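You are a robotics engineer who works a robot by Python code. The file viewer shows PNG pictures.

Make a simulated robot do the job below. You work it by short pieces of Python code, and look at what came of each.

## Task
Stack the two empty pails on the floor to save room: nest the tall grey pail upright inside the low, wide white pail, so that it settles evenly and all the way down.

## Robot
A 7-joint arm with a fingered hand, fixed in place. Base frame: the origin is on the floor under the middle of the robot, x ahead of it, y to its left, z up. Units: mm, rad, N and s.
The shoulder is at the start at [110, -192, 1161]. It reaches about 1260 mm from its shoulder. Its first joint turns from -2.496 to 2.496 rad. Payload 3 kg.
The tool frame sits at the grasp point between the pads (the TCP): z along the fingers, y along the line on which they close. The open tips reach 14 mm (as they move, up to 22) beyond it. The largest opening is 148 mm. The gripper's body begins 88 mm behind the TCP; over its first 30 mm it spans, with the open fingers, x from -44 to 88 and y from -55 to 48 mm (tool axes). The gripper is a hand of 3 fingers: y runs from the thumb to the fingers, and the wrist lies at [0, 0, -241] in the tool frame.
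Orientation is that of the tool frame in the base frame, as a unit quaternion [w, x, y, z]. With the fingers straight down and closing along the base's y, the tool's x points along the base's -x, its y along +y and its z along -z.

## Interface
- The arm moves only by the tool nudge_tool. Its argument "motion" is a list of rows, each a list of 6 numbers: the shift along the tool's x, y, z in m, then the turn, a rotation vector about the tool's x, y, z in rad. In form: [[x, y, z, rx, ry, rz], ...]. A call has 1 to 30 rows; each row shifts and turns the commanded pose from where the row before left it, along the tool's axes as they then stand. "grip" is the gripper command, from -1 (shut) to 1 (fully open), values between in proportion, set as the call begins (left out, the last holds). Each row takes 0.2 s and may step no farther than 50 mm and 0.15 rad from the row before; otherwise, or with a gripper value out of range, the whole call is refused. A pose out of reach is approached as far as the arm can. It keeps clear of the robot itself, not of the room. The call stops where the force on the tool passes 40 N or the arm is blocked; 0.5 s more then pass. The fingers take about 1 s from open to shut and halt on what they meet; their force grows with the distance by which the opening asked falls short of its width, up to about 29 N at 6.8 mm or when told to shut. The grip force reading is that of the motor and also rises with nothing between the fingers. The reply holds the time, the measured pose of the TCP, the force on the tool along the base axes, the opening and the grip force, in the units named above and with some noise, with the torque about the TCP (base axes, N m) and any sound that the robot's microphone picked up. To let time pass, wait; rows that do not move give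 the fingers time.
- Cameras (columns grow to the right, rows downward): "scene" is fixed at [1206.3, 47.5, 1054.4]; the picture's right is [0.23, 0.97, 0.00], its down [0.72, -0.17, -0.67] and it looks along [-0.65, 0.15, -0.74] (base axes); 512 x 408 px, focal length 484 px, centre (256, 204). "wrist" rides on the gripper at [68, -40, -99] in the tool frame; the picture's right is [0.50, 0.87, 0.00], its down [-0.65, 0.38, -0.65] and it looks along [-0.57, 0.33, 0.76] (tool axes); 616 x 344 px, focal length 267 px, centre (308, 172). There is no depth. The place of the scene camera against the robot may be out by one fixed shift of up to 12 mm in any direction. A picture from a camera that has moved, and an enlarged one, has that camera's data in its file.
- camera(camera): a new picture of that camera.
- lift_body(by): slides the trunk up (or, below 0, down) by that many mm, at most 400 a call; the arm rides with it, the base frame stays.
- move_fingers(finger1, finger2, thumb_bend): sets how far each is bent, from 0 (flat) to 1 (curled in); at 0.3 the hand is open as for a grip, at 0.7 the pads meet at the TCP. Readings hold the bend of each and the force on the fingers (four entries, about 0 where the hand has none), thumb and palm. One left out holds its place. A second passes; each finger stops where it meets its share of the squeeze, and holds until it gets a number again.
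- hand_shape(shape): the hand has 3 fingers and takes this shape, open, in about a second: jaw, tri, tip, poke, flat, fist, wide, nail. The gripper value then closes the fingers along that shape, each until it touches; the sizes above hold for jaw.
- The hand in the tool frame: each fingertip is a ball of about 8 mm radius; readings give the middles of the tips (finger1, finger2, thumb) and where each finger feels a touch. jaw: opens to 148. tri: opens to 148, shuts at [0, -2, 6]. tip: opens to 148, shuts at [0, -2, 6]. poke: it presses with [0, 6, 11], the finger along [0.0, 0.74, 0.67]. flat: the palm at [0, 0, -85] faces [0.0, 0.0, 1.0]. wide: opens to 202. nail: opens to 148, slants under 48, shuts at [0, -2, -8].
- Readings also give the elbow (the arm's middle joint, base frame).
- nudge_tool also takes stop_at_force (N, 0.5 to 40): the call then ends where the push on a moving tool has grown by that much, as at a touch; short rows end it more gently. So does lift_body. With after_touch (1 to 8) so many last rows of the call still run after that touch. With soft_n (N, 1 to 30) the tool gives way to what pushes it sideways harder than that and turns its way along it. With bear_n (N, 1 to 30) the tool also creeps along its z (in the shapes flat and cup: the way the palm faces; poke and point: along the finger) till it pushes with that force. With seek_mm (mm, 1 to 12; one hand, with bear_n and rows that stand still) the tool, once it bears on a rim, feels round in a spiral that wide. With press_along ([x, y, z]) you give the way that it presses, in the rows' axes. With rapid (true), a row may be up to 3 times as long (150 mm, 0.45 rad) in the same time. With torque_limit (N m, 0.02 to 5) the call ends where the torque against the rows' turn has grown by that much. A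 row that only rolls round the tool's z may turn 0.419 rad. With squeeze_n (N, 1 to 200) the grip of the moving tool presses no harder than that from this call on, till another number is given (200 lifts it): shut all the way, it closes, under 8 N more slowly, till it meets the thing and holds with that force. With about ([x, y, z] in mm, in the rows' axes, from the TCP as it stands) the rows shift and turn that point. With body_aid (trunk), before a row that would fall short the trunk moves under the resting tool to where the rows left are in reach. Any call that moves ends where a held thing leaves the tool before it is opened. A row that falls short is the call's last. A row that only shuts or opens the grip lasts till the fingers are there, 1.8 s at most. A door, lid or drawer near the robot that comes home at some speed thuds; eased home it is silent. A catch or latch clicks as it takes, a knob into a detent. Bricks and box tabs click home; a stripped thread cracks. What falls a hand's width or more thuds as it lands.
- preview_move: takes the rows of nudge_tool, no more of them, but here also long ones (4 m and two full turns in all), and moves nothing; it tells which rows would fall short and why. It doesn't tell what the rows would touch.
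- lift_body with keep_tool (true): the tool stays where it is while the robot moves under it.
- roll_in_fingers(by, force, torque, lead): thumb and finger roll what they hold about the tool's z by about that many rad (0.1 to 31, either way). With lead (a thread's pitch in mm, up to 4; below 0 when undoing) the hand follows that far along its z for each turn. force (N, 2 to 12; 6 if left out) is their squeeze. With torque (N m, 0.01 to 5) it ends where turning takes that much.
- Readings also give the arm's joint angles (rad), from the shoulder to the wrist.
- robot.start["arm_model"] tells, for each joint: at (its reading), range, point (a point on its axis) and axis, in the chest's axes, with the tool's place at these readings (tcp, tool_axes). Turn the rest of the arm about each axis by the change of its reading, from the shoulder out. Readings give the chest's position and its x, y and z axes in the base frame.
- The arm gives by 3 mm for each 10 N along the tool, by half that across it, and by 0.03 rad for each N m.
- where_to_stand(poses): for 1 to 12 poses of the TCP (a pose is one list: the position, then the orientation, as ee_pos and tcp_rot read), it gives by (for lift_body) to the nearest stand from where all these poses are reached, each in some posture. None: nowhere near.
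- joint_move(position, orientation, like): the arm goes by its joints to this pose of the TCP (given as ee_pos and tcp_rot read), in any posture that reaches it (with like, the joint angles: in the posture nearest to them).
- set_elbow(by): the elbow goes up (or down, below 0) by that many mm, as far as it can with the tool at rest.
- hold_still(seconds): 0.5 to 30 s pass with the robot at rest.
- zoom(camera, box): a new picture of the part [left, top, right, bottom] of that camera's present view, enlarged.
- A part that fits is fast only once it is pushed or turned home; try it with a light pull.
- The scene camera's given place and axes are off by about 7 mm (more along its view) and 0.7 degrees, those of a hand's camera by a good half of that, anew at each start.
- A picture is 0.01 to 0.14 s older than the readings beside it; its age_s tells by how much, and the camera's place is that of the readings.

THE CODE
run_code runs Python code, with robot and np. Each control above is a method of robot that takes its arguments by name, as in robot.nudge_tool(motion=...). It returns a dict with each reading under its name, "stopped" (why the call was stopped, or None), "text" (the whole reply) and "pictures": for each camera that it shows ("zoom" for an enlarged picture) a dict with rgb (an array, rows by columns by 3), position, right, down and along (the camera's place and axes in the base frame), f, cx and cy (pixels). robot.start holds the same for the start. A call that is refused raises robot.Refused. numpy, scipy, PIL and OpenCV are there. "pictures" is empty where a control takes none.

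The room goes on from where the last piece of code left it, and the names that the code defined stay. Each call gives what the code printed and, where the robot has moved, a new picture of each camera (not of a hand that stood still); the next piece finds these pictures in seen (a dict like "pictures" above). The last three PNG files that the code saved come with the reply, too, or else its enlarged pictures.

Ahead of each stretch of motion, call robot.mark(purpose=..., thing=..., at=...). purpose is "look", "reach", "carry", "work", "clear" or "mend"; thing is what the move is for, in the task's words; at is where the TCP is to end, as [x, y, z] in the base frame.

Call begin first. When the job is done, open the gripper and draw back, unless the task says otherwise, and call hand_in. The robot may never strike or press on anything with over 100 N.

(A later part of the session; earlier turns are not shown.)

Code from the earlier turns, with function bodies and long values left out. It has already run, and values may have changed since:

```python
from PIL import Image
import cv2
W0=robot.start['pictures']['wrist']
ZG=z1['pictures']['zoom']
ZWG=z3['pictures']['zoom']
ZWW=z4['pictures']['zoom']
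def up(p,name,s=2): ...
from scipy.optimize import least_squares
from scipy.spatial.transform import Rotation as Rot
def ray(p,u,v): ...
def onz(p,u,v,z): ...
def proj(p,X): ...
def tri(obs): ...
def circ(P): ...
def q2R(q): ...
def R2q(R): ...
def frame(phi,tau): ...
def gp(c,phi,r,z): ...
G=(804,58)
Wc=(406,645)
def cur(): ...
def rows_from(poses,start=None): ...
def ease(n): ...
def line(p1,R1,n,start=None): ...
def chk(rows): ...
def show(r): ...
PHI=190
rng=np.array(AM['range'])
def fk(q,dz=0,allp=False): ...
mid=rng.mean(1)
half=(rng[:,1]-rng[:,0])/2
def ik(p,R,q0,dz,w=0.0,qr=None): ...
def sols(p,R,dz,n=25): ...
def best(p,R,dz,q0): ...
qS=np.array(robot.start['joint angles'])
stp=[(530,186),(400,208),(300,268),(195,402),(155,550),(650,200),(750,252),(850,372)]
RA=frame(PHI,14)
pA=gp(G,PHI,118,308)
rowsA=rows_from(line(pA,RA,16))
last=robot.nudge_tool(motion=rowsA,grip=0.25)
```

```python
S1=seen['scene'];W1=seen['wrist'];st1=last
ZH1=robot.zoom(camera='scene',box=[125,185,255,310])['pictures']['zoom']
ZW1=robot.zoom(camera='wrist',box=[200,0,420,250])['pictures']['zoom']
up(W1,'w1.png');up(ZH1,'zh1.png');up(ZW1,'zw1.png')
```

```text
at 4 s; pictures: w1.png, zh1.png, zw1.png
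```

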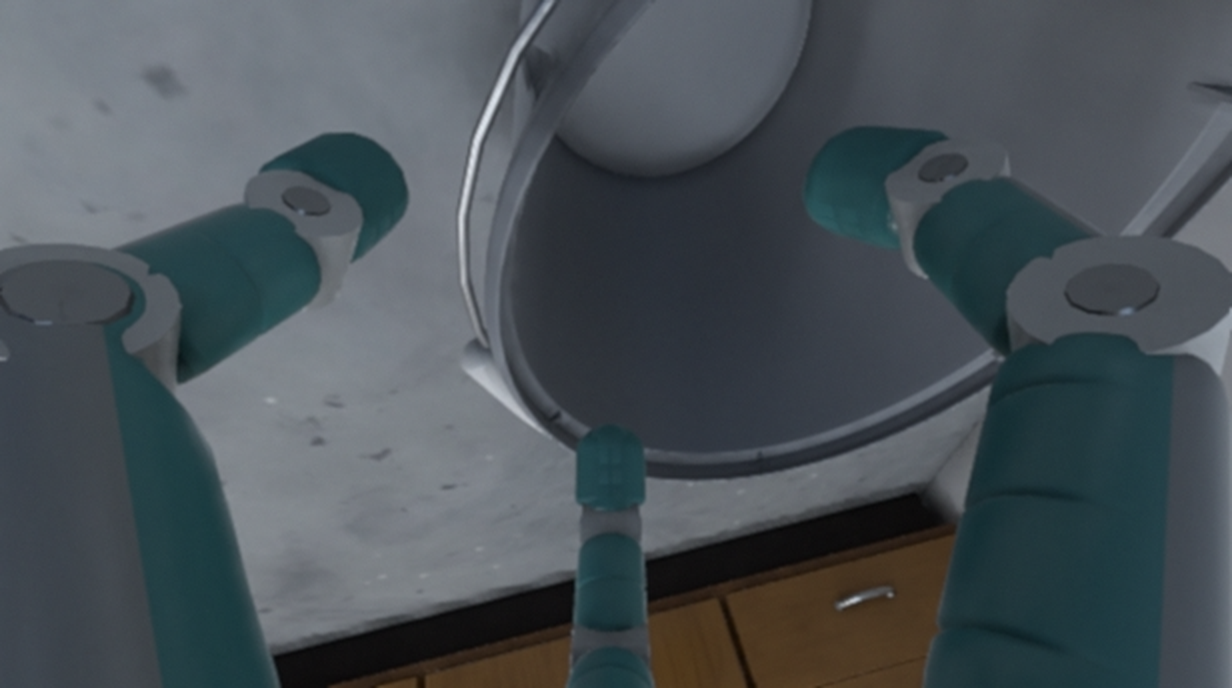

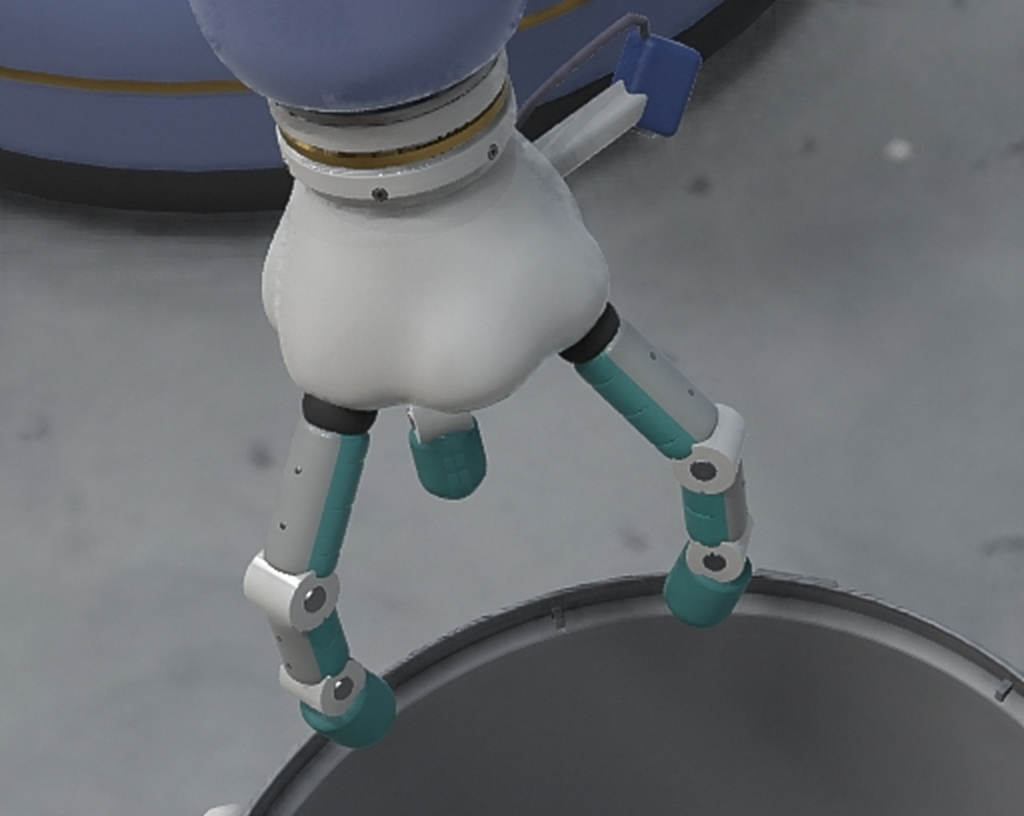

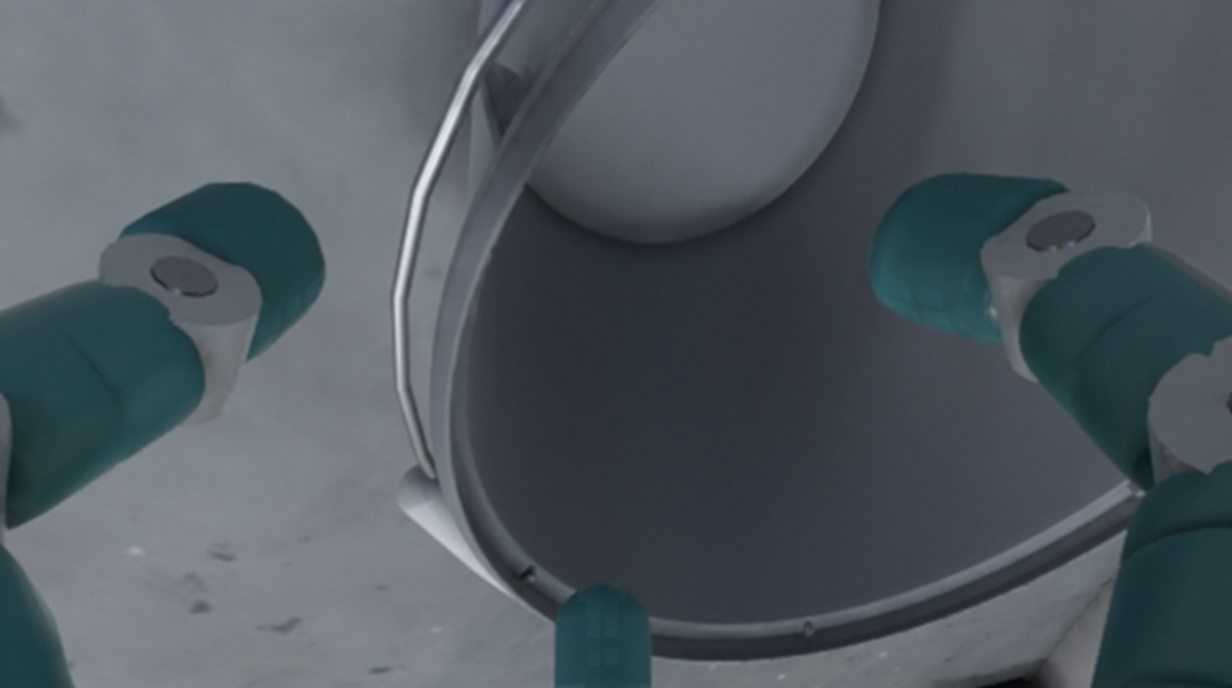

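```python
def tool_plane(p,u,v,st,ang,off):
    P=np.array(st['ee_pos']);R=q2R(st['tcp_rot']);o=R.T@(p['position']-P);d=R.T@ray(p,u,v)
    e=np.array([np.cos(np.radians(ang)),np.sin(np.radians(ang)),0]);n=np.array([-e[1],e[0],0])
    if o@n<0:n=-n
    X=o+d*(off-o@n)/(d@n);return np.array([X@e,X[2]]).round(1)
for nm,p,s,L in(('open',W0,robot.start,[(30,1112,290),(30,1047,128),(-90,88,292),(-90,149,133)]),('half',W1,st1,[(30,1112,290),(30,942,167),(-90,65,292),(-90,306,201)])):
    print(nm,[tool_plane(p,u/2,v/2,s,a,9.5) for a,u,v in L])
P1=np.array(st1['ee_pos']);R1=q2R(st1['tcp_rot'])
print('tips zh1',(proj(ZH1,P1+np.array(st1['fingertips'])@R1.T)*2).round())
print('tips w1',(proj(W1,P1+np.array(st1['fingertips'])@R1.T)*2).round())
print('f1 scene',[tool_plane(ZH1,u/2,v/2,st1,30,o) for u,v,o in((590,332,0),(703,468,9.5),(714,561,9),(703,595,0))])
print('f2 scene',[tool_plane(ZH1,u/2,v/2,st1,150,o) for u,v,o in((338,410,0),(314,598,9.5),(343,687,9),(358,714,0))])
# ribs in two wrist views
print('rib 6deg',tri([(ZWG,430/2,625/2),(ZW1,808/2,628/2)]))
print('rib -54',tri([(ZG,245/2,768/2),(ZW1,808/2,628/2)]))
print('rib -114',tri([(ZG,163/2,424/2),(ZW1,527/2,572/2)]))
w1rim=[(440,350),(432,420),(450,510),(490,575),(555,622),(660,657),(740,660),(850,645),(960,608),(1060,562),(1120,530)]
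w0rim=[(345,612),(430,645),(540,658),(630,655)]
for z in (250,255,260,265):print('rim',z,circ([onz(ZW1,u/2,v/2,z) for u,v in w1rim]))
w1b=[(530,187),(580,223),(660,243),(740,224),(810,168),(860,90),(878,10)]
for z in (0,5,10):print('bot',z,circ([onz(ZW1,u/2,v/2,z) for u,v in w1b]))
```

```text
open [array([ 72.6, -48.3]), array([ 85. , -12.8]), array([ 73.4, -49.5]), array([ 86. , -17.1])]
half [array([ 70.8, -48.8]), array([ 68.7, -11.6]), array([ 74.2, -51.5]), array([ 63.2, -18.4])]
tips zh1 [[683. 593.]
 [360. 707.]
 [449. 477.]]
tips w1 [[834. 201.]
 [615. 445.]
 [394. 203.]]
f1 scene [array([ 42.3, -88.1]), array([ 69.4, -49.5]), array([ 67.6, -15.2]), array([59.7,  6.3])]
f2 scene [array([ 36.4, -86.8]), array([ 64.8, -47.9]), array([ 63.4, -14.1]), array([55.3,  7.9])]
rib 6deg (array([700.2889176 ,  99.26567205, 392.64866521]), [np.float64(53.28131175185236), np.float64(53.28131175185237)])
rib -54 (array([882.97733164, -39.50746923, 253.23164143]), [np.float64(0.9350755568186324), np.float64(0.9350755568186596)])
rib -114 (array([747.94336742, -57.21781361, 251.6057111 ]), [np.float64(1.0544045654867449), np.float64(1.0544045654867393)])
rim 250 (np.float64(817.3), np.float64(63.5), np.float64(152.0), np.float64(0.88))
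rim 255 (np.float64(810.2), np.float64(64.6), np.float64(146.7), np.float64(0.85))
rim 260 (np.float64(803.1), np.float64(65.7), np.float64(141.4), np.float64(0.82))
rim 265 (np.float64(796.0), np.float64(66.7), np.float64(136.1), np.float64(0.79))
bot 0 (np.float64(799.8), np.float64(69.2), np.float64(102.7), np.float64(0.82))
bot 5 (np.float64(797.5), np.float64(69.5), np.float64(101.4), np.float64(0.81))
bot 10 (np.float64(795.1), np.float64(69.8), np.float64(100.1), np.float64(0.8))
at 4 s; pictures: none, as the robot has not moved
```

```python
G=(802,66)
P,R=cur();pB=gp(G,PHI,120.5,188);RB=frame(PHI,14)
n=10;poses=[]
for s in ease(n):
    sl=min(1,s*2.5);p=P+(pB-P)*np.array([sl,sl,s]);poses.append((p,R@Rot.from_rotvec(Rot.from_matrix(R.T@RB).as_rotvec()*sl).as_matrix()))
rowsB=rows_from(poses);chk(rowsB)
t=robot.preview_move(motion=rowsB)['text'];print(t)
if t.startswith('every row'):
    robot.mark(purpose='reach',thing='tall grey pail',at=[float(v) for v in pB])
    last=robot.nudge_tool(motion=rowsB);show(last)
```

```text
n 10 max step 0.0184 0.001
every row is in reach
fingertips at the last pose, as now bent (base frame): [[703.0, 96.0, 189.0], [720.0, 4.0, 189.0], [634.0, 36.0, 170.0]]
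stopped None
clock 7.0
ee_pos [683.8, 44.7, 188.8]
tcp_rot [0.079, 0.638, 0.76, 0.093]
wrist_force [0.7, -0.6, 0.8]
wrist_torque [0.01, 0.05, 0.01]
opening 92.5
gripper_force 0.0
bend [0.45, 0.45, 0.45]
finger forces [0.4, 0.2, 0.0, 0.0, 0.0, 0.0]
fingertips [[47.0, 26.2, 6.7], [-46.9, 26.9, 6.6], [0.2, -54.3, 6.3]]
joint angles [0.321, 0.347, -0.387, -0.164, -1.031, -0.159, 1.089]
trunk travel left (down, up) [-279.0, 611.0]
touch [[51.4, 18.2, -62.5], None, None]
joints allow a turn about the tool's z of [2.793, -4.538]
at 7 s; pictures: scene, wrist
```

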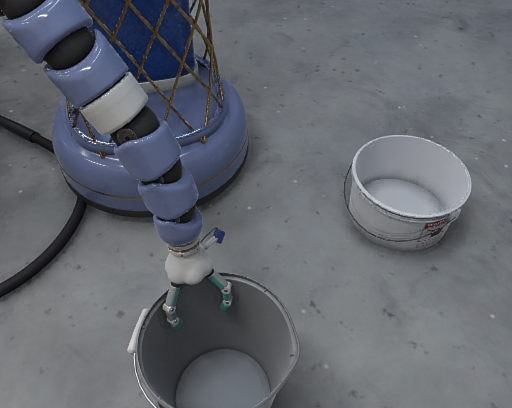

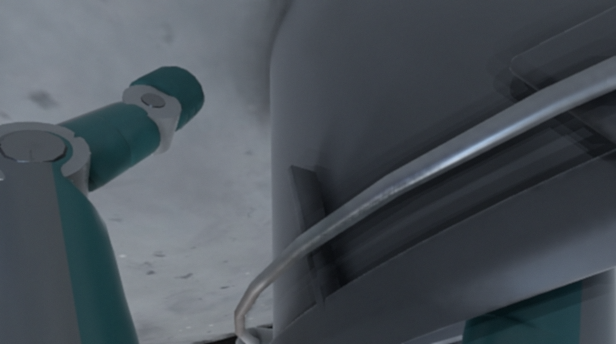

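```python
S2=seen['scene'];W2=seen['wrist']
robot.mark(purpose='reach',thing='tall grey pail',at=[float(v) for v in pB])
last=robot.nudge_tool(motion=[[0,0,0,0,0,0]],grip=-1);show(last)
ZG3=robot.zoom(camera='scene',box=[110,215,330,408])['pictures']['zoom'];up(ZG3,'zg3.png')
```

```text
stopped None
clock 10.4
ee_pos [683.4, 44.9, 188.9]
tcp_rot [0.078, 0.639, 0.76, 0.092]
wrist_force [1.4, 0.4, 0.8]
wrist_torque [-0.01, 0.11, 0.01]
opening 6.3
gripper_force 0.1
bend [0.68, 0.68, 0.68]
finger forces [1.0, 1.2, 0.1, 0.0, 1.1, 0.1]
fingertips [[10.3, 6.1, 7.4], [-8.7, 6.6, 7.2], [-0.2, -12.9, 5.8]]
joint angles [0.316, 0.349, -0.386, -0.166, -1.019, -0.157, 1.08]
trunk travel left (down, up) [-279.0, 611.0]
mean force [1.09, -0.06, 0.56]
touch [[10.0, -1.0, 6.5], [-36.8, 11.9, -62.7], [-1.6, -5.4, 7.8]]
joints allow a turn about the tool's z of [2.793, -4.538]
at 10 s; pictures: scene, wrist, zg3.png
```

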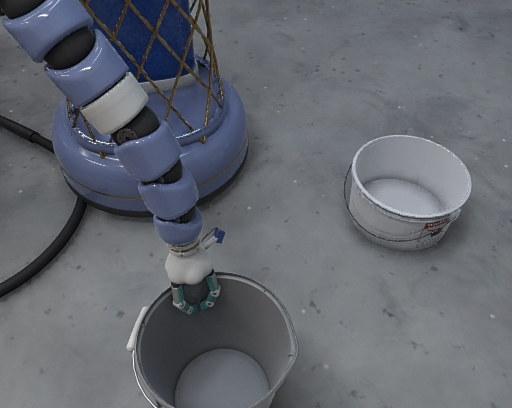

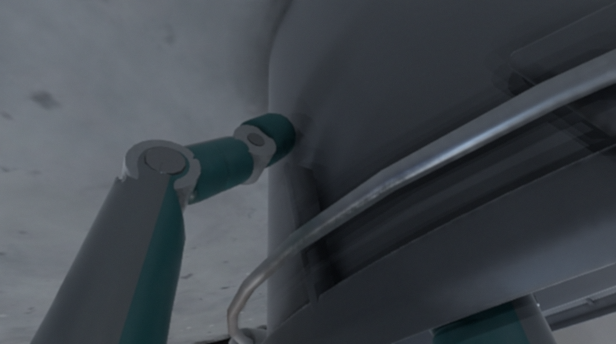

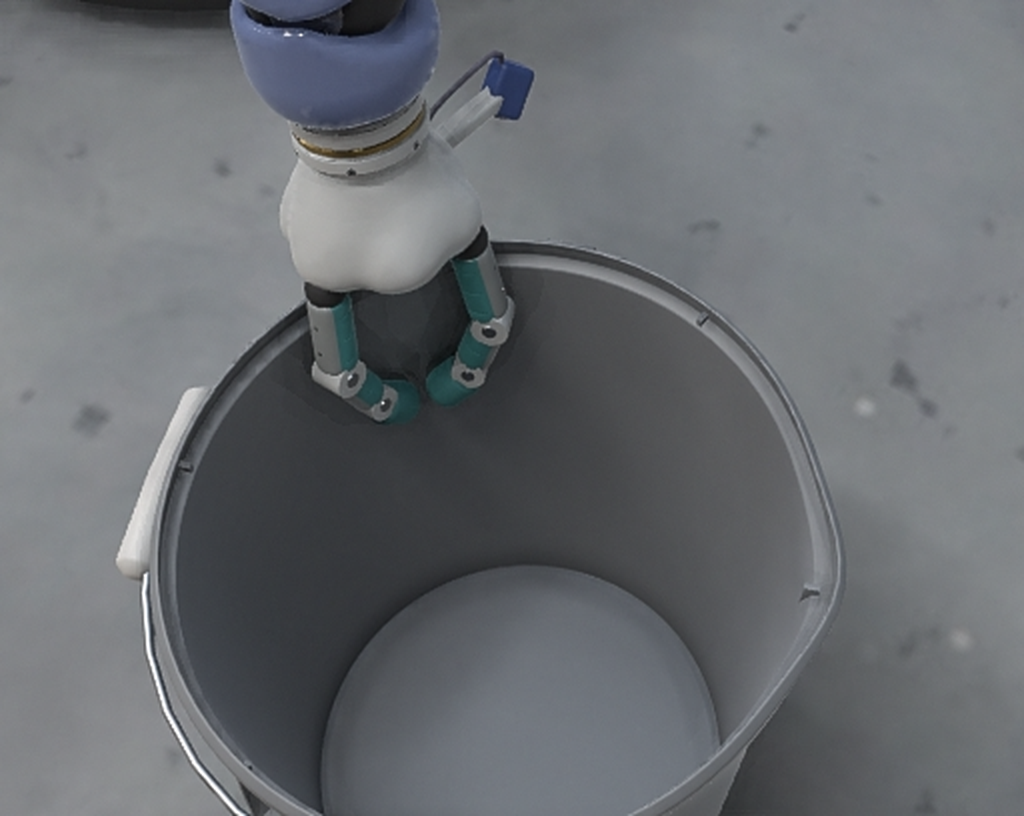

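```python
print(last['text'])
last=robot.hold_still(seconds=0.7);show(last)
```

```text
clock: 10.4
ee_pos: [683.4, 44.9, 188.9]
tcp_rot: [0.078, 0.639, 0.76, 0.092]
wrist_force: [1.4, 0.4, 0.8]
mean force: [1.09, -0.06, 0.56]
wrist_torque: [-0.01, 0.11, 0.01]
opening: 6.3
gripper_force: 0.1
shape: jaw
bend: [0.68, 0.68, 0.68]
finger forces: [1.0, 1.2, 0.1, 0.0, 1.1, 0.1]
fingertips: [[10.3, 6.1, 7.4], [-8.7, 6.6, 7.2], [-0.2, -12.9, 5.8]]
touch: [[10.0, -1.0, 6.5], [-36.8, 11.9, -62.7], [-1.6, -5.4, 7.8]]
joint angles: [0.316, 0.349, -0.386, -0.166, -1.019, -0.157, 1.08]
elbow: [526.2, -74.1, 688.4]
joints allow a turn about the tool's z of: [2.793, -4.538]
trunk travel left (down, up): [-279.0, 611.0]
chest position: [1.2, -0.9, 1076.4]
chest axes: [[1.0, 0.0, -0.0018], [0.0, 1.0, 0.0008], [0.0018, -0.0008, 1.0]]
stopped None
clock 11.1
ee_pos [683.9, 44.8, 187.8]
tcp_rot [0.078, 0.638, 0.761, 0.09]
wrist_force [0.9, -0.6, 0.3]
wrist_torque [-0.06, 0.21, 0.05]
opening 5.2
gripper_force 29.1
bend [0.71, 0.71, 0.68]
finger forces [0.4, 2.4, 0.0, 0.0, 27.4, 0.0]
fingertips [[4.9, 5.0, 4.9], [-4.6, 3.7, 3.8], [0.3, -10.1, 5.0]]
joint angles [0.312, 0.349, -0.384, -0.164, -1.016, -0.159, 1.077]
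trunk travel left (down, up) [-279.0, 611.0]
mean force [1.09, 0.24, 0.15]
touch [[36.9, 11.9, -65.4], [-35.9, 12.3, -64.4], [-0.4, -5.9, 5.9]]
at 11 s; pictures: scene, wrist
```

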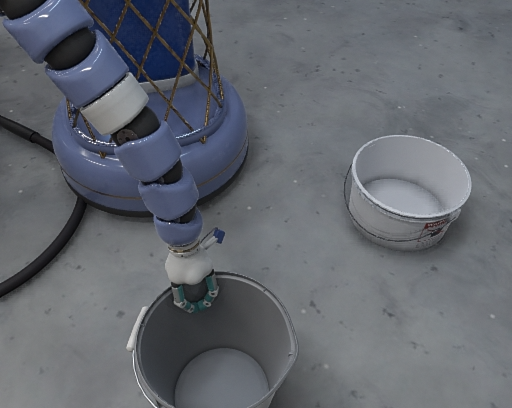

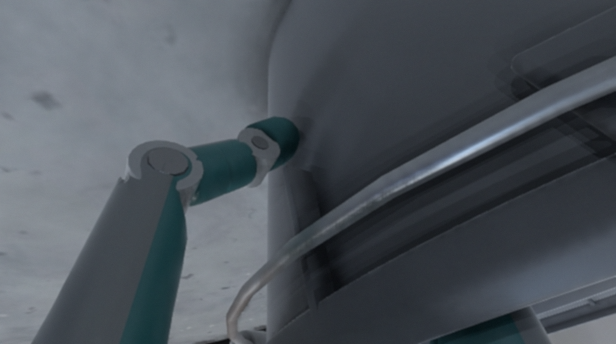

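```python
S3=seen['scene'];W3=seen['wrist'];st3=last
ZG3=robot.zoom(camera='scene',box=[110,215,330,408])['pictures']['zoom']
P,R=cur();pC=P+[0,0,70]
rowsC=rows_from(line(pC,R,7));chk(rowsC)
robot.mark(purpose='carry',thing='tall grey pail',at=[float(v) for v in pC])
last=robot.nudge_tool(motion=rowsC);show(last)
```

```text
n 7 max step 0.0156 0.0
stopped None
clock 13.1
ee_pos [683.1, 44.9, 257.4]
tcp_rot [0.074, 0.639, 0.76, 0.09]
wrist_force [0.2, 0.3, -4.6]
wrist_torque [-0.01, 0.43, -0.03]
opening 5.2
gripper_force 28.8
bend [0.71, 0.71, 0.68]
finger forces [2.7, 3.2, 0.1, 0.1, 29.8, 0.0]
fingertips [[5.0, 4.1, 3.6], [-4.6, 3.7, 3.8], [0.1, -11.1, 4.3]]
joint angles [0.433, 0.424, -0.522, -0.225, -0.911, -0.148, 1.208]
trunk travel left (down, up) [-279.0, 611.0]
touch [[37.2, 12.0, -64.9], [-35.1, 12.1, -63.4], [-0.1, -5.8, 4.3]]
joints allow a turn about the tool's z of [2.269, -4.538]
at 13 s; pictures: scene, wrist, 029_zoom.png
```

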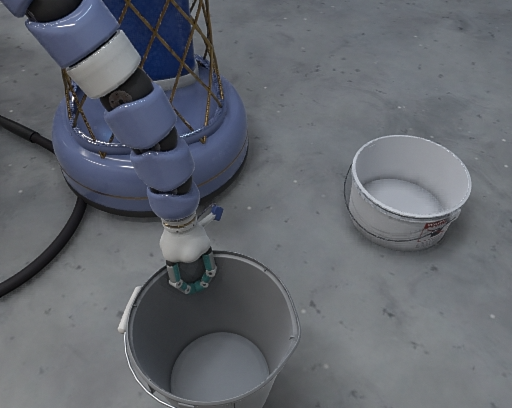

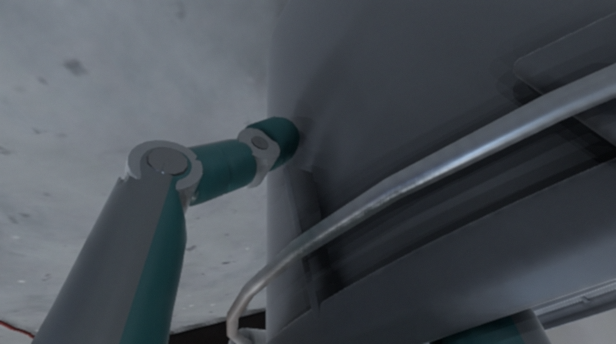

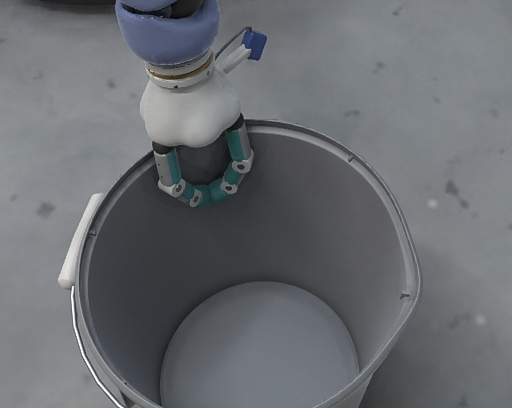

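```python
st4=last;ZG4=robot.zoom(camera='scene',box=[100,215,320,408])['pictures']['zoom']
def ring(c,ax,r,h,n=180):
    ax=ax/np.linalg.norm(ax);u=np.cross([0,1,0],ax);u/=np.linalg.norm(u);v=np.cross(ax,u);t=np.linspace(0,2*np.pi,n)
    return c+ax*h+r*(np.outer(np.cos(t),u)+np.outer(np.sin(t),v))
def overlay(p,rings,name,s=2):
    im=cv2.resize(p['rgb'],None,fx=s,fy=s,interpolation=cv2.INTER_CUBIC)
    for X,col in rings:
        for u,v in proj(p,X)*s:cv2.circle(im,(int(round(u)),int(round(v))),1,col,-1)
    Image.fromarray(im).save(name)
Zv=np.array([0,0,1.]);c0=np.array([801.,67,0])
def greyrings(c,ax):return [(ring(c,ax,101.3,5),(255,0,0)),(ring(c,ax,140,261),(0,255,0)),(ring(c,ax,131.5,245),(255,255,0))]
overlay(ZG3,greyrings(c0,Zv),'o3.png')
P3=np.array(st3['ee_pos']);R3=q2R(st3['tcp_rot']);c_t=R3.T@(c0-P3);a_t=R3.T@Zv
P,R=cur();overlay(ZG4,greyrings(P+R@c_t,R@a_t),'o4.png');print(P+R@c_t,R@a_t)
```

```text
[799.09721322  67.88111462  69.01049685] [ 0.00610676 -0.00544672  0.99996652]
at 13 s; pictures: o3.png, o4.png
```

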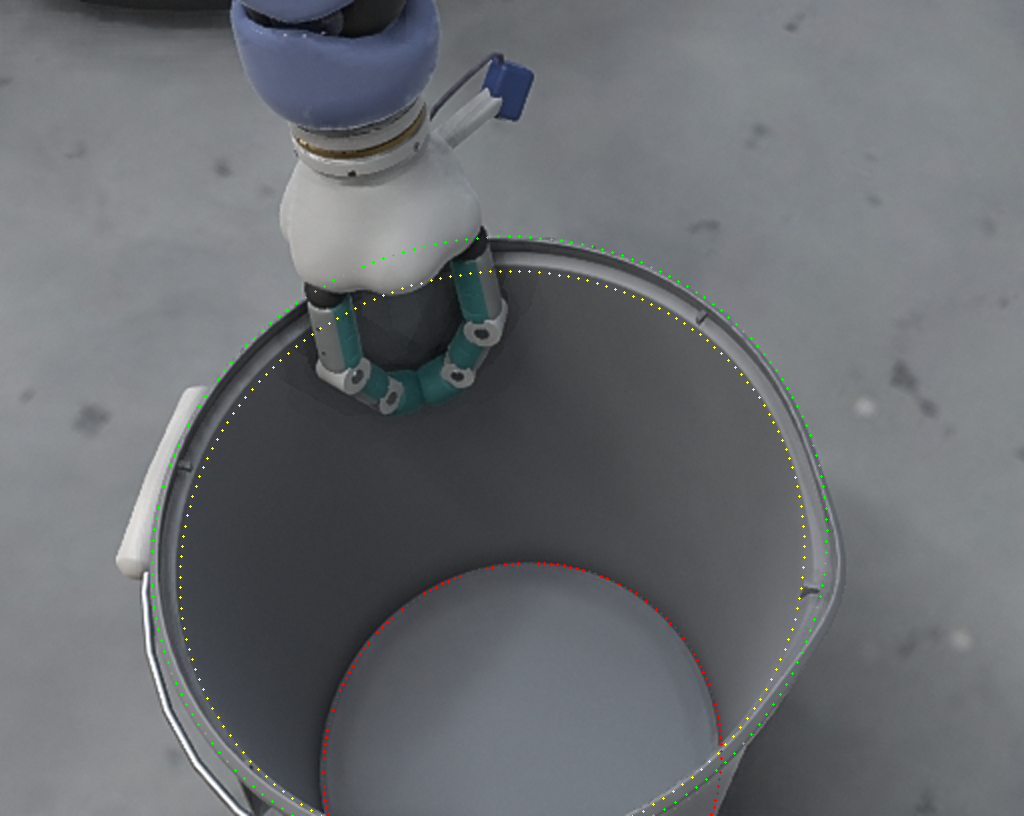

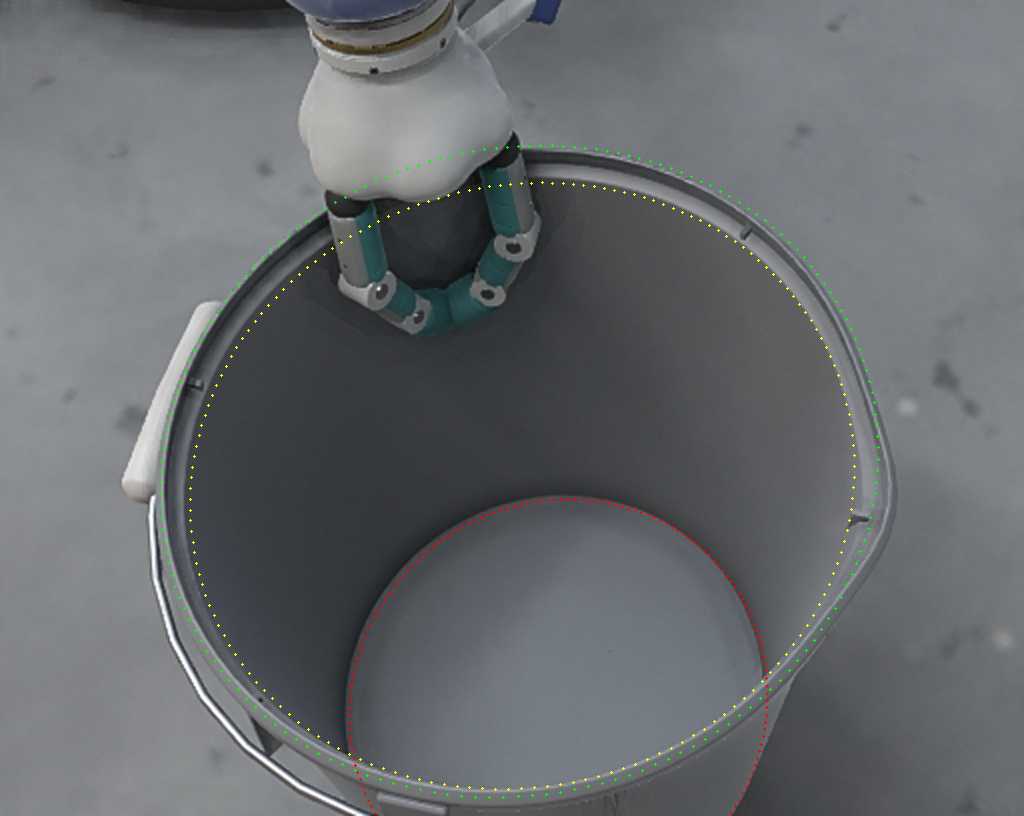

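```python
def Rz(a):return Rot.from_rotvec([0,0,np.radians(a)]).as_matrix()
SH=np.array([110.,-192])
def carry(cW,dphi,zb,n=20):
    P,R=cur();cs=P+R@c_t
    a0=np.arctan2(*(cs[:2]-SH)[::-1]);r0=np.linalg.norm(cs[:2]-SH);a1=np.arctan2(*(cW-SH)[::-1]);r1=np.linalg.norm(cW-SH)
    Rend=frame(PHI,14.3);rv=Rot.from_matrix(R.T@Rend).as_rotvec();out=[]
    for s in ease(n):
        a=a0+(a1-a0)*s;r=r0+(r1-r0)*np.sin(s*np.pi/2);h=np.sin(min(1,s/0.62)*np.pi/2)
        c=np.r_[SH+r*np.array([np.cos(a),np.sin(a)]),cs[2]+(zb-cs[2])*h]
        Ri=Rz(dphi*s)@R@Rot.from_rotvec(rv*s).as_matrix();out.append((c-Ri@c_t,Ri))
    return out
cW=np.array([404.,646])
posesD=carry(cW,55,205,26);rowsD=rows_from(posesD);chk(rowsD)
for p,r in posesD[::2]:
    c=p+r@c_t;print(c.round(),np.linalg.norm(c[:2]-cW).round())
print(posesD[-1][0],posesD[-1][1]@a_t)
print(robot.preview_move(motion=rowsD)['text'])
```

```text
n 26 max step 0.0392 0.058
[799.  70.  70.] 698.0
[799.  90.  80.] 682.0
[796. 129.  99.] 649.0
[788. 185. 125.] 600.0
[772. 255. 154.] 537.0
[742. 333. 181.] 461.0
[700. 411. 199.] 377.0
[645. 484. 205.] 290.0
[583. 544. 205.] 206.0
[521. 589. 205.] 130.0
[467. 619. 205.] 69.0
[428. 637. 205.] 25.0
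[407. 645. 205.] 3.0
[354.77466697 535.20771898 391.48331575] [-0.00109262 -0.01151133  0.99993315]
every row is in reach
fingertips at the last pose, as now bent (base frame): [[350.0, 541.0, 386.0], [359.0, 536.0, 386.0], [349.0, 526.0, 381.0]]
at 13 s; pictures: scene, wrist
```

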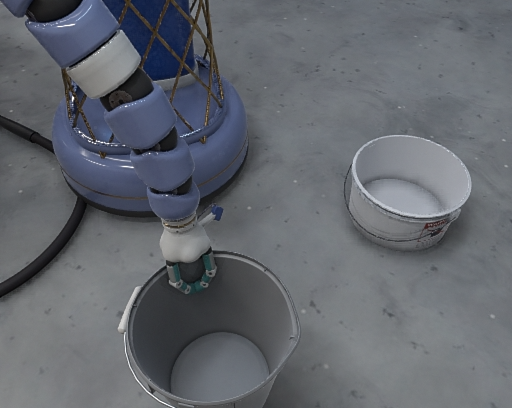

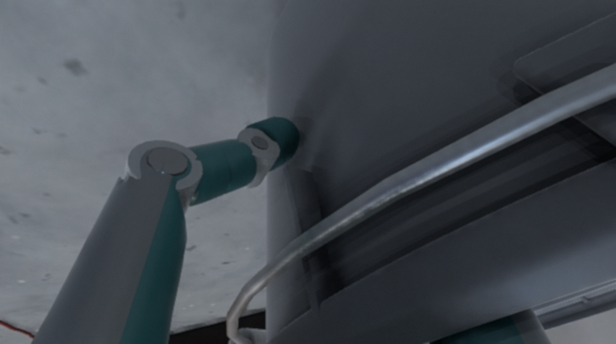

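```python
robot.mark(purpose='carry',thing='tall grey pail',at=[float(v) for v in posesD[-1][0]])
last=robot.nudge_tool(motion=rowsD);show(last)
st5=last;ZO=robot.zoom(camera='scene',box=[320,20,512,265])['pictures']['zoom']
cw0=np.array([406.,649,0])
def whiterings(c):return [(ring(c,Zv,153,163),(0,255,255)),(ring(c,Zv,140.3,5),(255,0,255))]
P,R=cur();print(P+R@c_t,R@a_t)
overlay(ZO,greyrings(P+R@c_t,R@a_t)+whiterings(cw0),'o5.png',3)
```

```text
stopped None
clock 19.0
ee_pos [352.2, 533.8, 389.6]
tcp_rot [0.034, 0.213, 0.969, 0.121]
wrist_force [0.1, -0.9, -4.4]
wrist_torque [-0.36, 0.24, 0.04]
opening 4.7
gripper_force 28.9
bend [0.71, 0.71, 0.68]
finger forces [2.7, 3.4, 0.0, 0.0, 30.5, 0.1]
fingertips [[4.6, 3.0, 4.0], [-5.1, 2.5, 4.9], [-0.2, -9.7, 4.6]]
joint angles [-0.456, 0.382, -0.496, -0.044, -0.522, -0.319, 0.485]
trunk travel left (down, up) [-279.0, 611.0]
touch [[37.3, 12.0, -64.2], [-35.2, 11.6, -63.6], [-0.2, -6.5, 6.1]]
joints allow a turn about the tool's z of [2.793, -3.491]
[403.81238476 643.89949876 203.35190709] [-0.01494147 -0.00732548  0.99986154]
at 19 s; pictures: scene, wrist, o5.png
```

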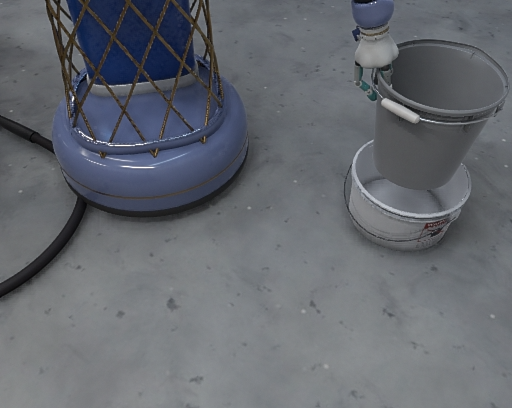

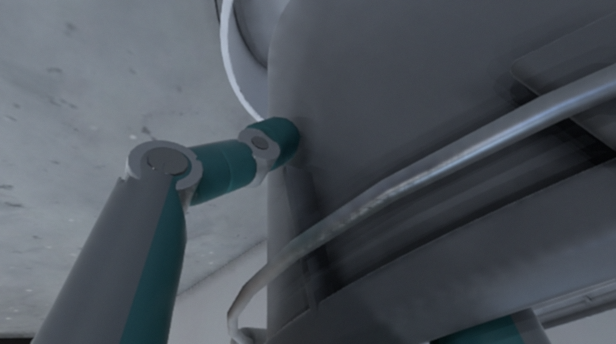

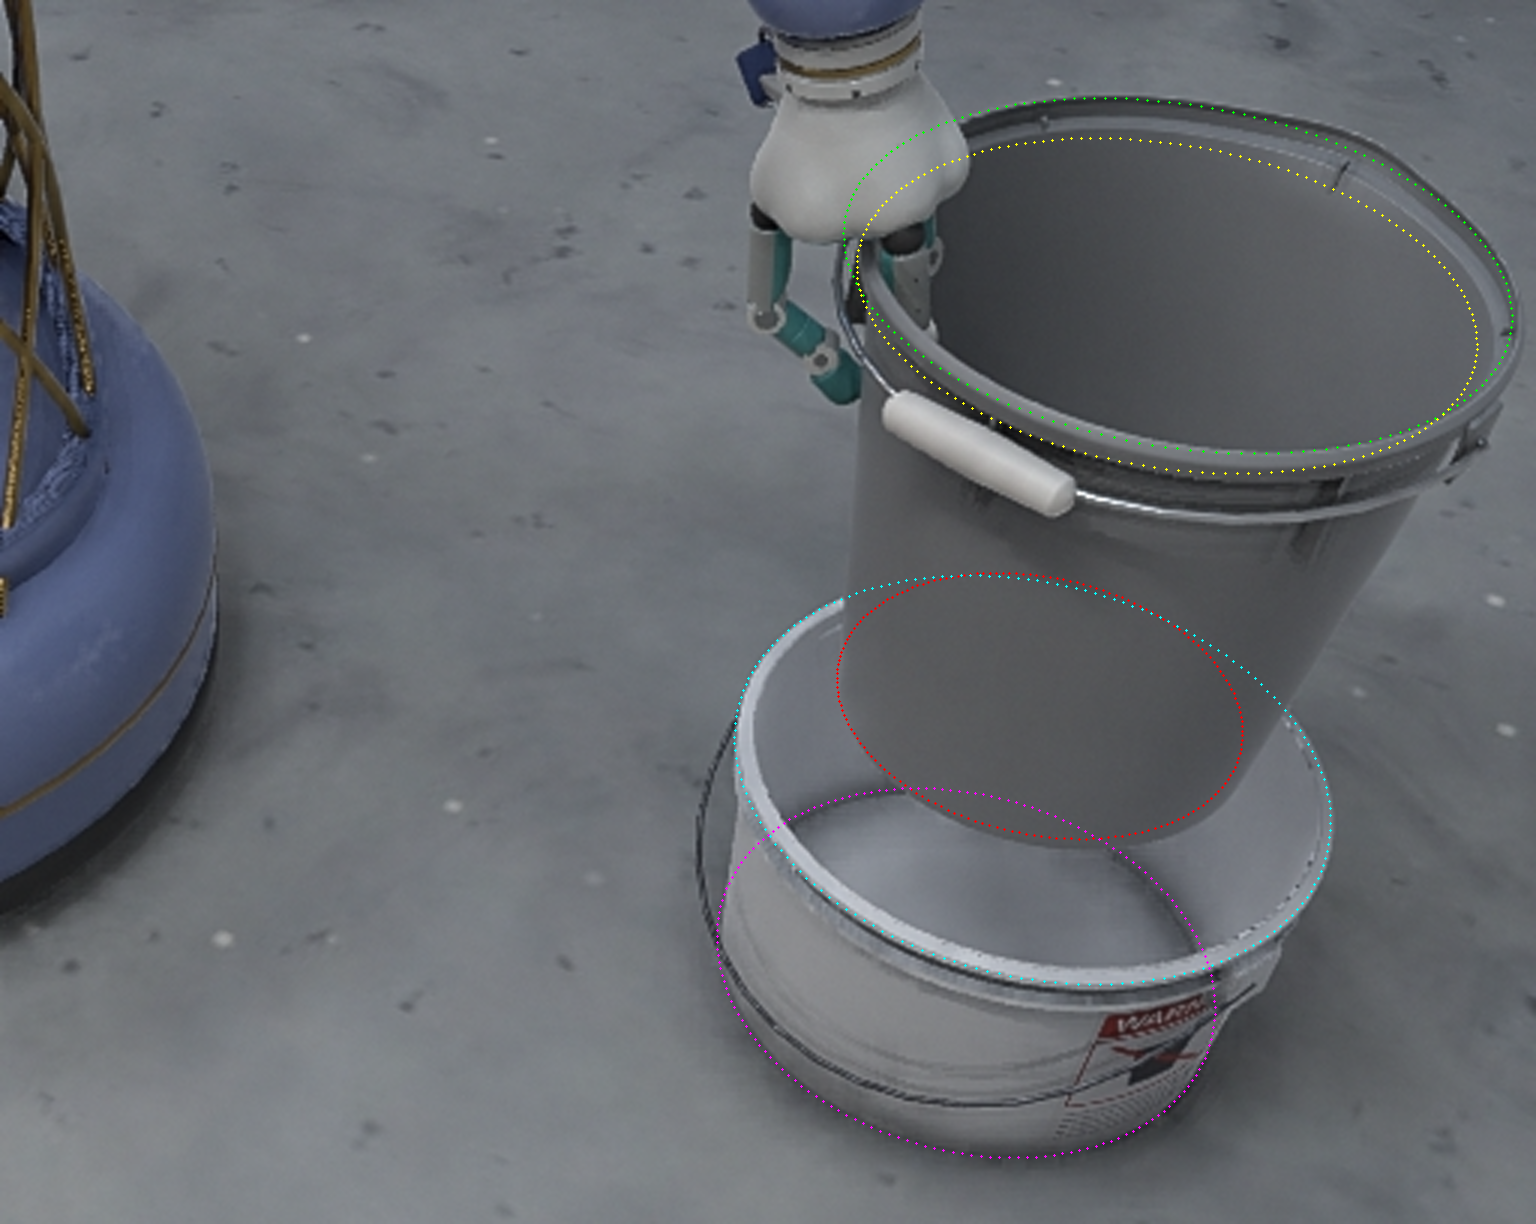

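```python
W5=seen['wrist'];ZW5=robot.zoom(camera='wrist',box=[170,0,350,140])['pictures']['zoom']
overlay(ZW5,[(ring(cw0,Zv,153,163,720),(0,255,255)),(ring(cw0,Zv,138,5,720),(255,0,255))],'ow5.png')
overlay(ZWW,[(ring(cw0,Zv,153,163,720),(0,255,255)),(ring(cw0,Zv,138,5,720),(255,0,255))],'ow0.png')
```

```text
at 19 s; pictures: ow5.png, ow0.png
```

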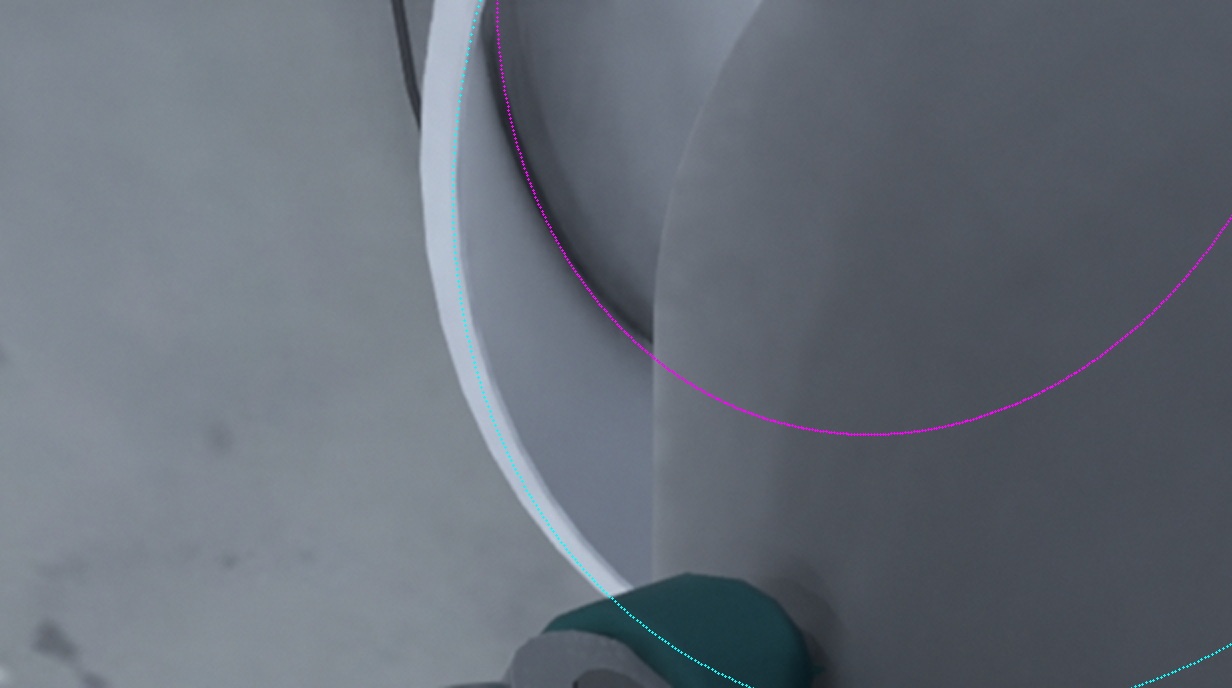

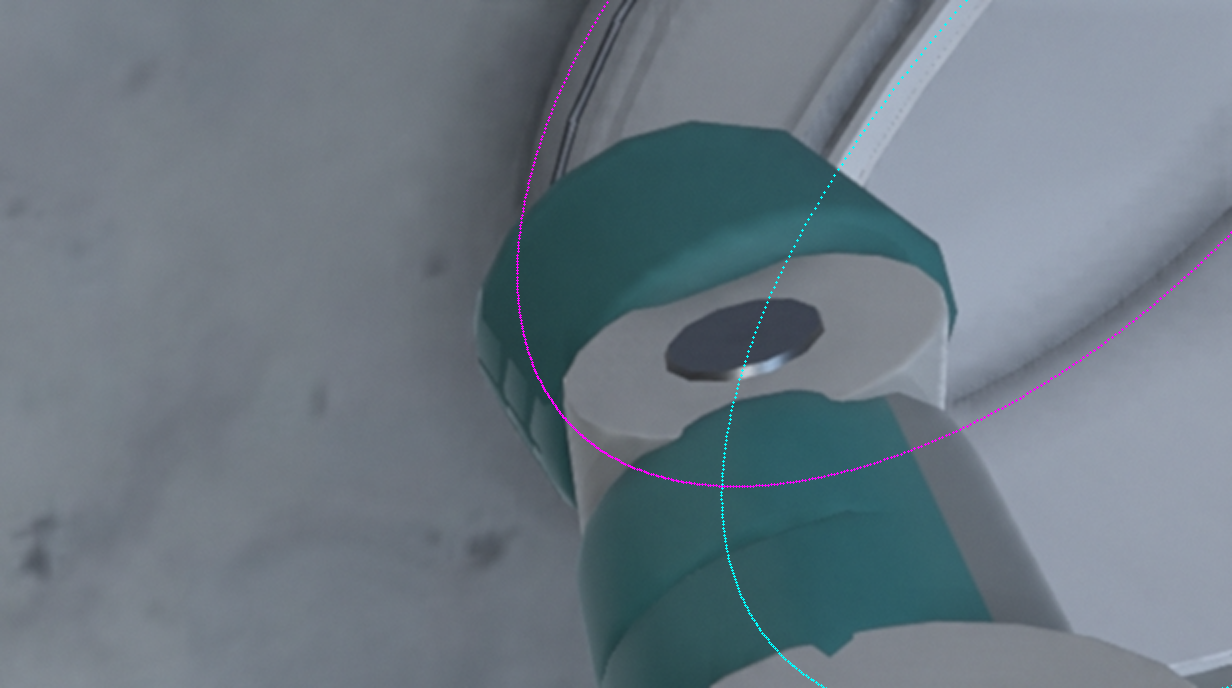

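```python
P,R=cur()
robot.mark(purpose='carry',thing='tall grey pail',at=[float(P[0]),float(P[1]),float(P[2]-178)])
last=robot.lift_body(by=-178);show(last)
P,R=cur();print(P+R@c_t,R@a_t)
ZO=robot.zoom(camera='scene',box=[330,70,500,265])['pictures']['zoom']
overlay(ZO,greyrings(P+R@c_t,R@a_t)+whiterings(cw0),'o6.png',3)
```

```text
stopped None
clock 21.9
ee_pos [352.1, 535.7, 211.8]
tcp_rot [0.033, 0.213, 0.969, 0.122]
wrist_force [0.5, 0.5, -4.0]
wrist_torque [-0.4, 0.25, 0.04]
opening 4.5
gripper_force 28.3
bend [0.71, 0.71, 0.68]
finger forces [2.5, 3.4, 0.0, 0.1, 30.6, 0.0]
fingertips [[4.6, 3.0, 4.0], [-5.1, 2.5, 4.9], [-0.2, -9.7, 4.6]]
joint angles [-0.452, 0.38, -0.497, -0.042, -0.522, -0.321, 0.483]
trunk travel left (down, up) [-107.0, 783.0]
touch [[36.9, 12.0, -65.1], [-36.0, 11.9, -64.4], [0.7, -6.3, 4.8]]
[403.39678199 646.25542633  25.73488273] [-0.01342736 -0.00969304  0.99986287]
at 22 s; pictures: scene, wrist, o6.png
```

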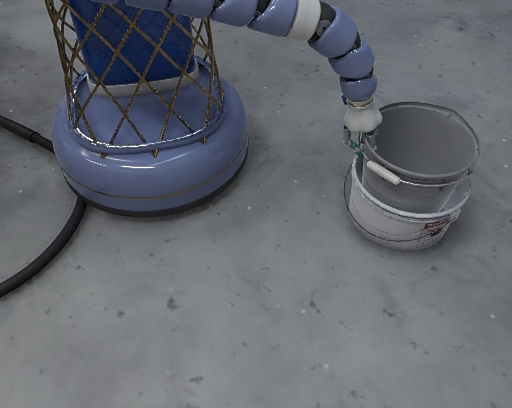

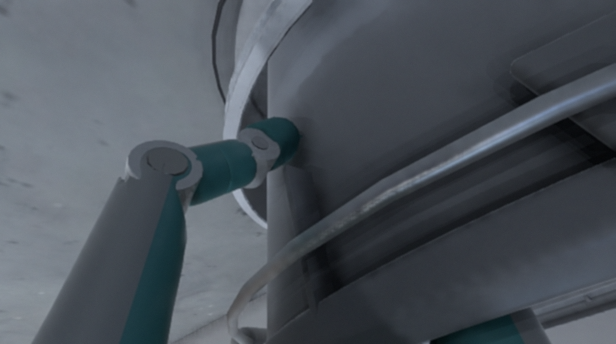

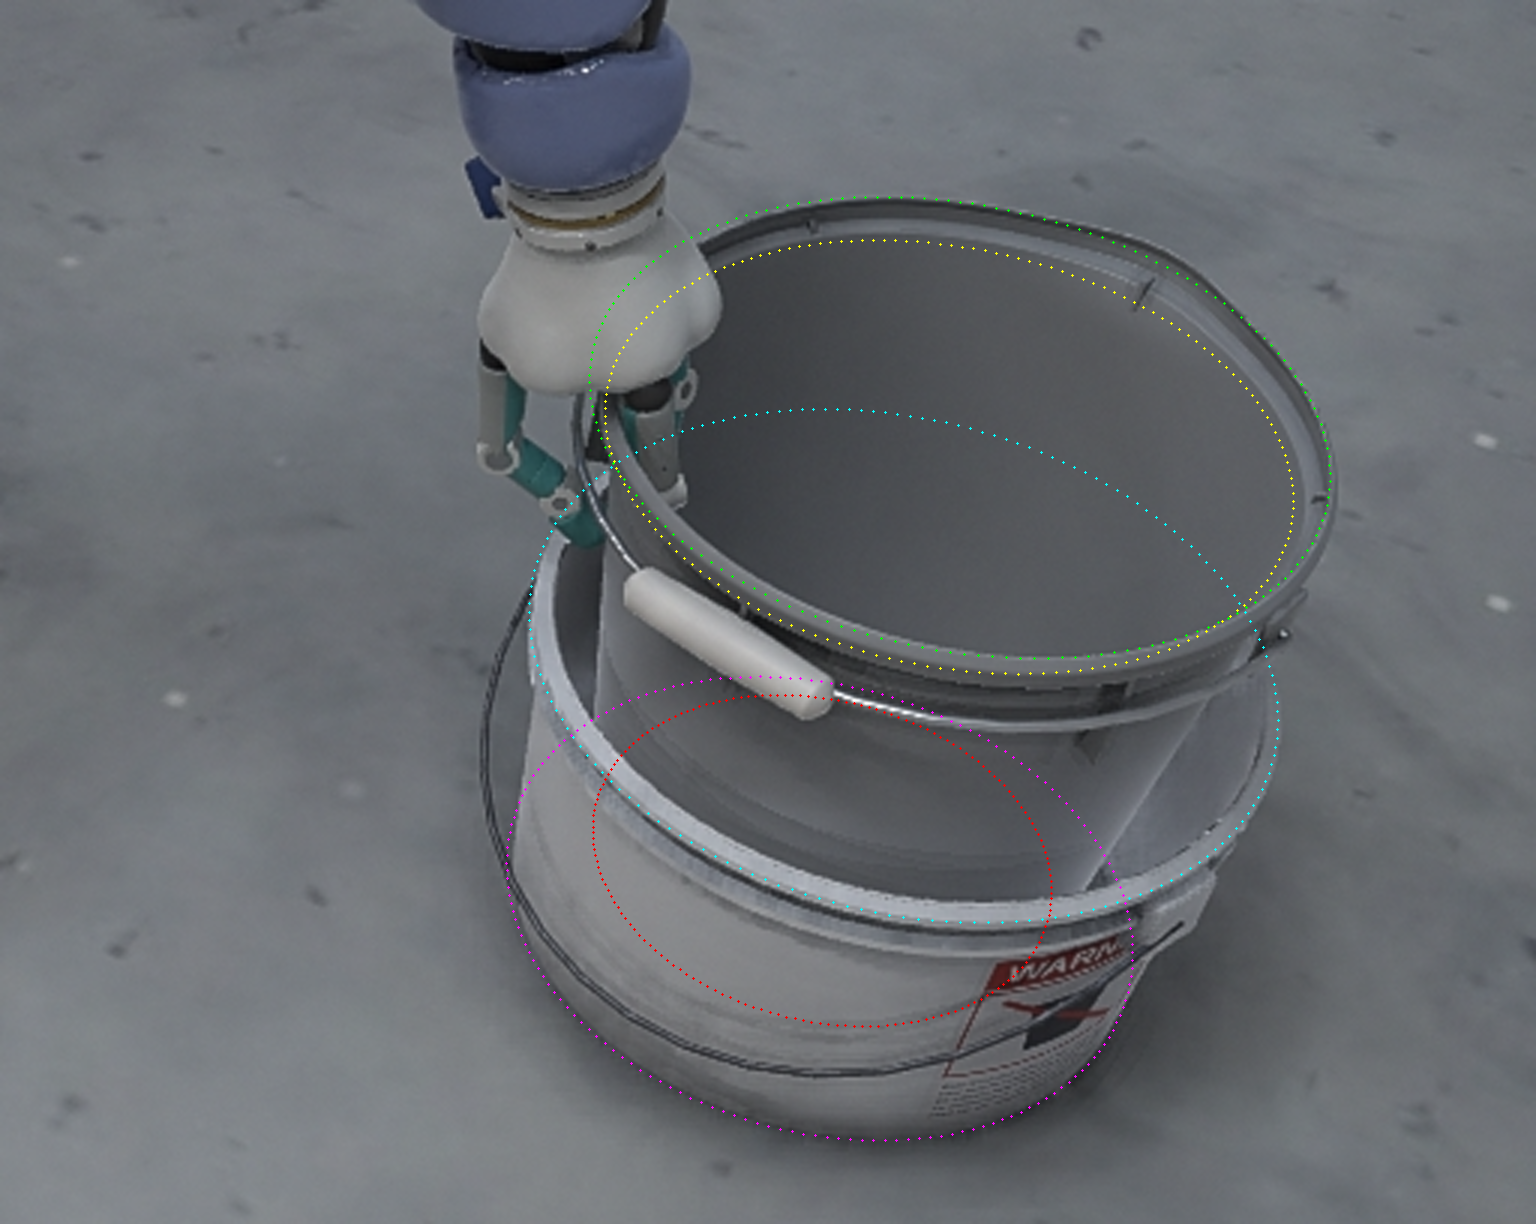

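```python
P,R=cur();cs=P+R@c_t;ax=R@a_t;rv=np.cross(ax,Zv)
poses=[]
for i in range(1,10):
    s=min(1,i/3);Ri=Rot.from_rotvec(rv*s).as_matrix()@R
    c=np.r_[cs[:2]+(np.array([404.5,645])-cs[:2])*s,cs[2]-3.2*i];poses.append((c-Ri@c_t,Ri))
rowsE=rows_from(poses);chk(rowsE);print(poses[-1][0])
robot.mark(purpose='carry',thing='tall grey pail',at=[float(poses[-1][0][0]),float(poses[-1][0][1]),192.])
last=robot.nudge_tool(motion=rowsE,stop_at_force=4);show(last)
P,R=cur();print(P+R@c_t,R@a_t)
```

```text
n 9 max step 0.0032 0.006
[355.71328568 536.2565595  184.7348046 ]
stopped stopped in row 9: the force on the tool changed by as much as was asked; the commanded pose now lies on the row's line, as far along as the tool got
clock 24.2
ee_pos [354.9, 535.3, 192.1]
tcp_rot [0.03, 0.213, 0.969, 0.119]
wrist_force [0.6, -0.2, -3.5]
wrist_torque [-0.31, 0.11, -0.02]
opening 5.3
gripper_force 29.1
bend [0.71, 0.71, 0.67]
finger forces [1.6, 3.2, 0.1, 0.1, 31.4, 0.0]
fingertips [[3.8, 3.0, 4.5], [-5.1, 2.5, 4.9], [-0.2, -9.7, 4.6]]
joint angles [-0.511, 0.37, -0.452, -0.03, -0.508, -0.319, 0.438]
trunk travel left (down, up) [-106.0, 784.0]
touch [[37.0, 13.1, -64.6], [-34.6, 12.0, -64.3], [0.2, -6.0, 4.9]]
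joints allow a turn about the tool's z of [2.793, -3.491]
stopped in row 9 the force on the tool changed by as much as was asked; the commanded pose now lies on the row's line, as far along as the tool got
[404.81512164 645.03637841   5.1762244 ] [-0.00633085 -0.00516197  0.99996664]
at 24 s; pictures: scene, wrist
```

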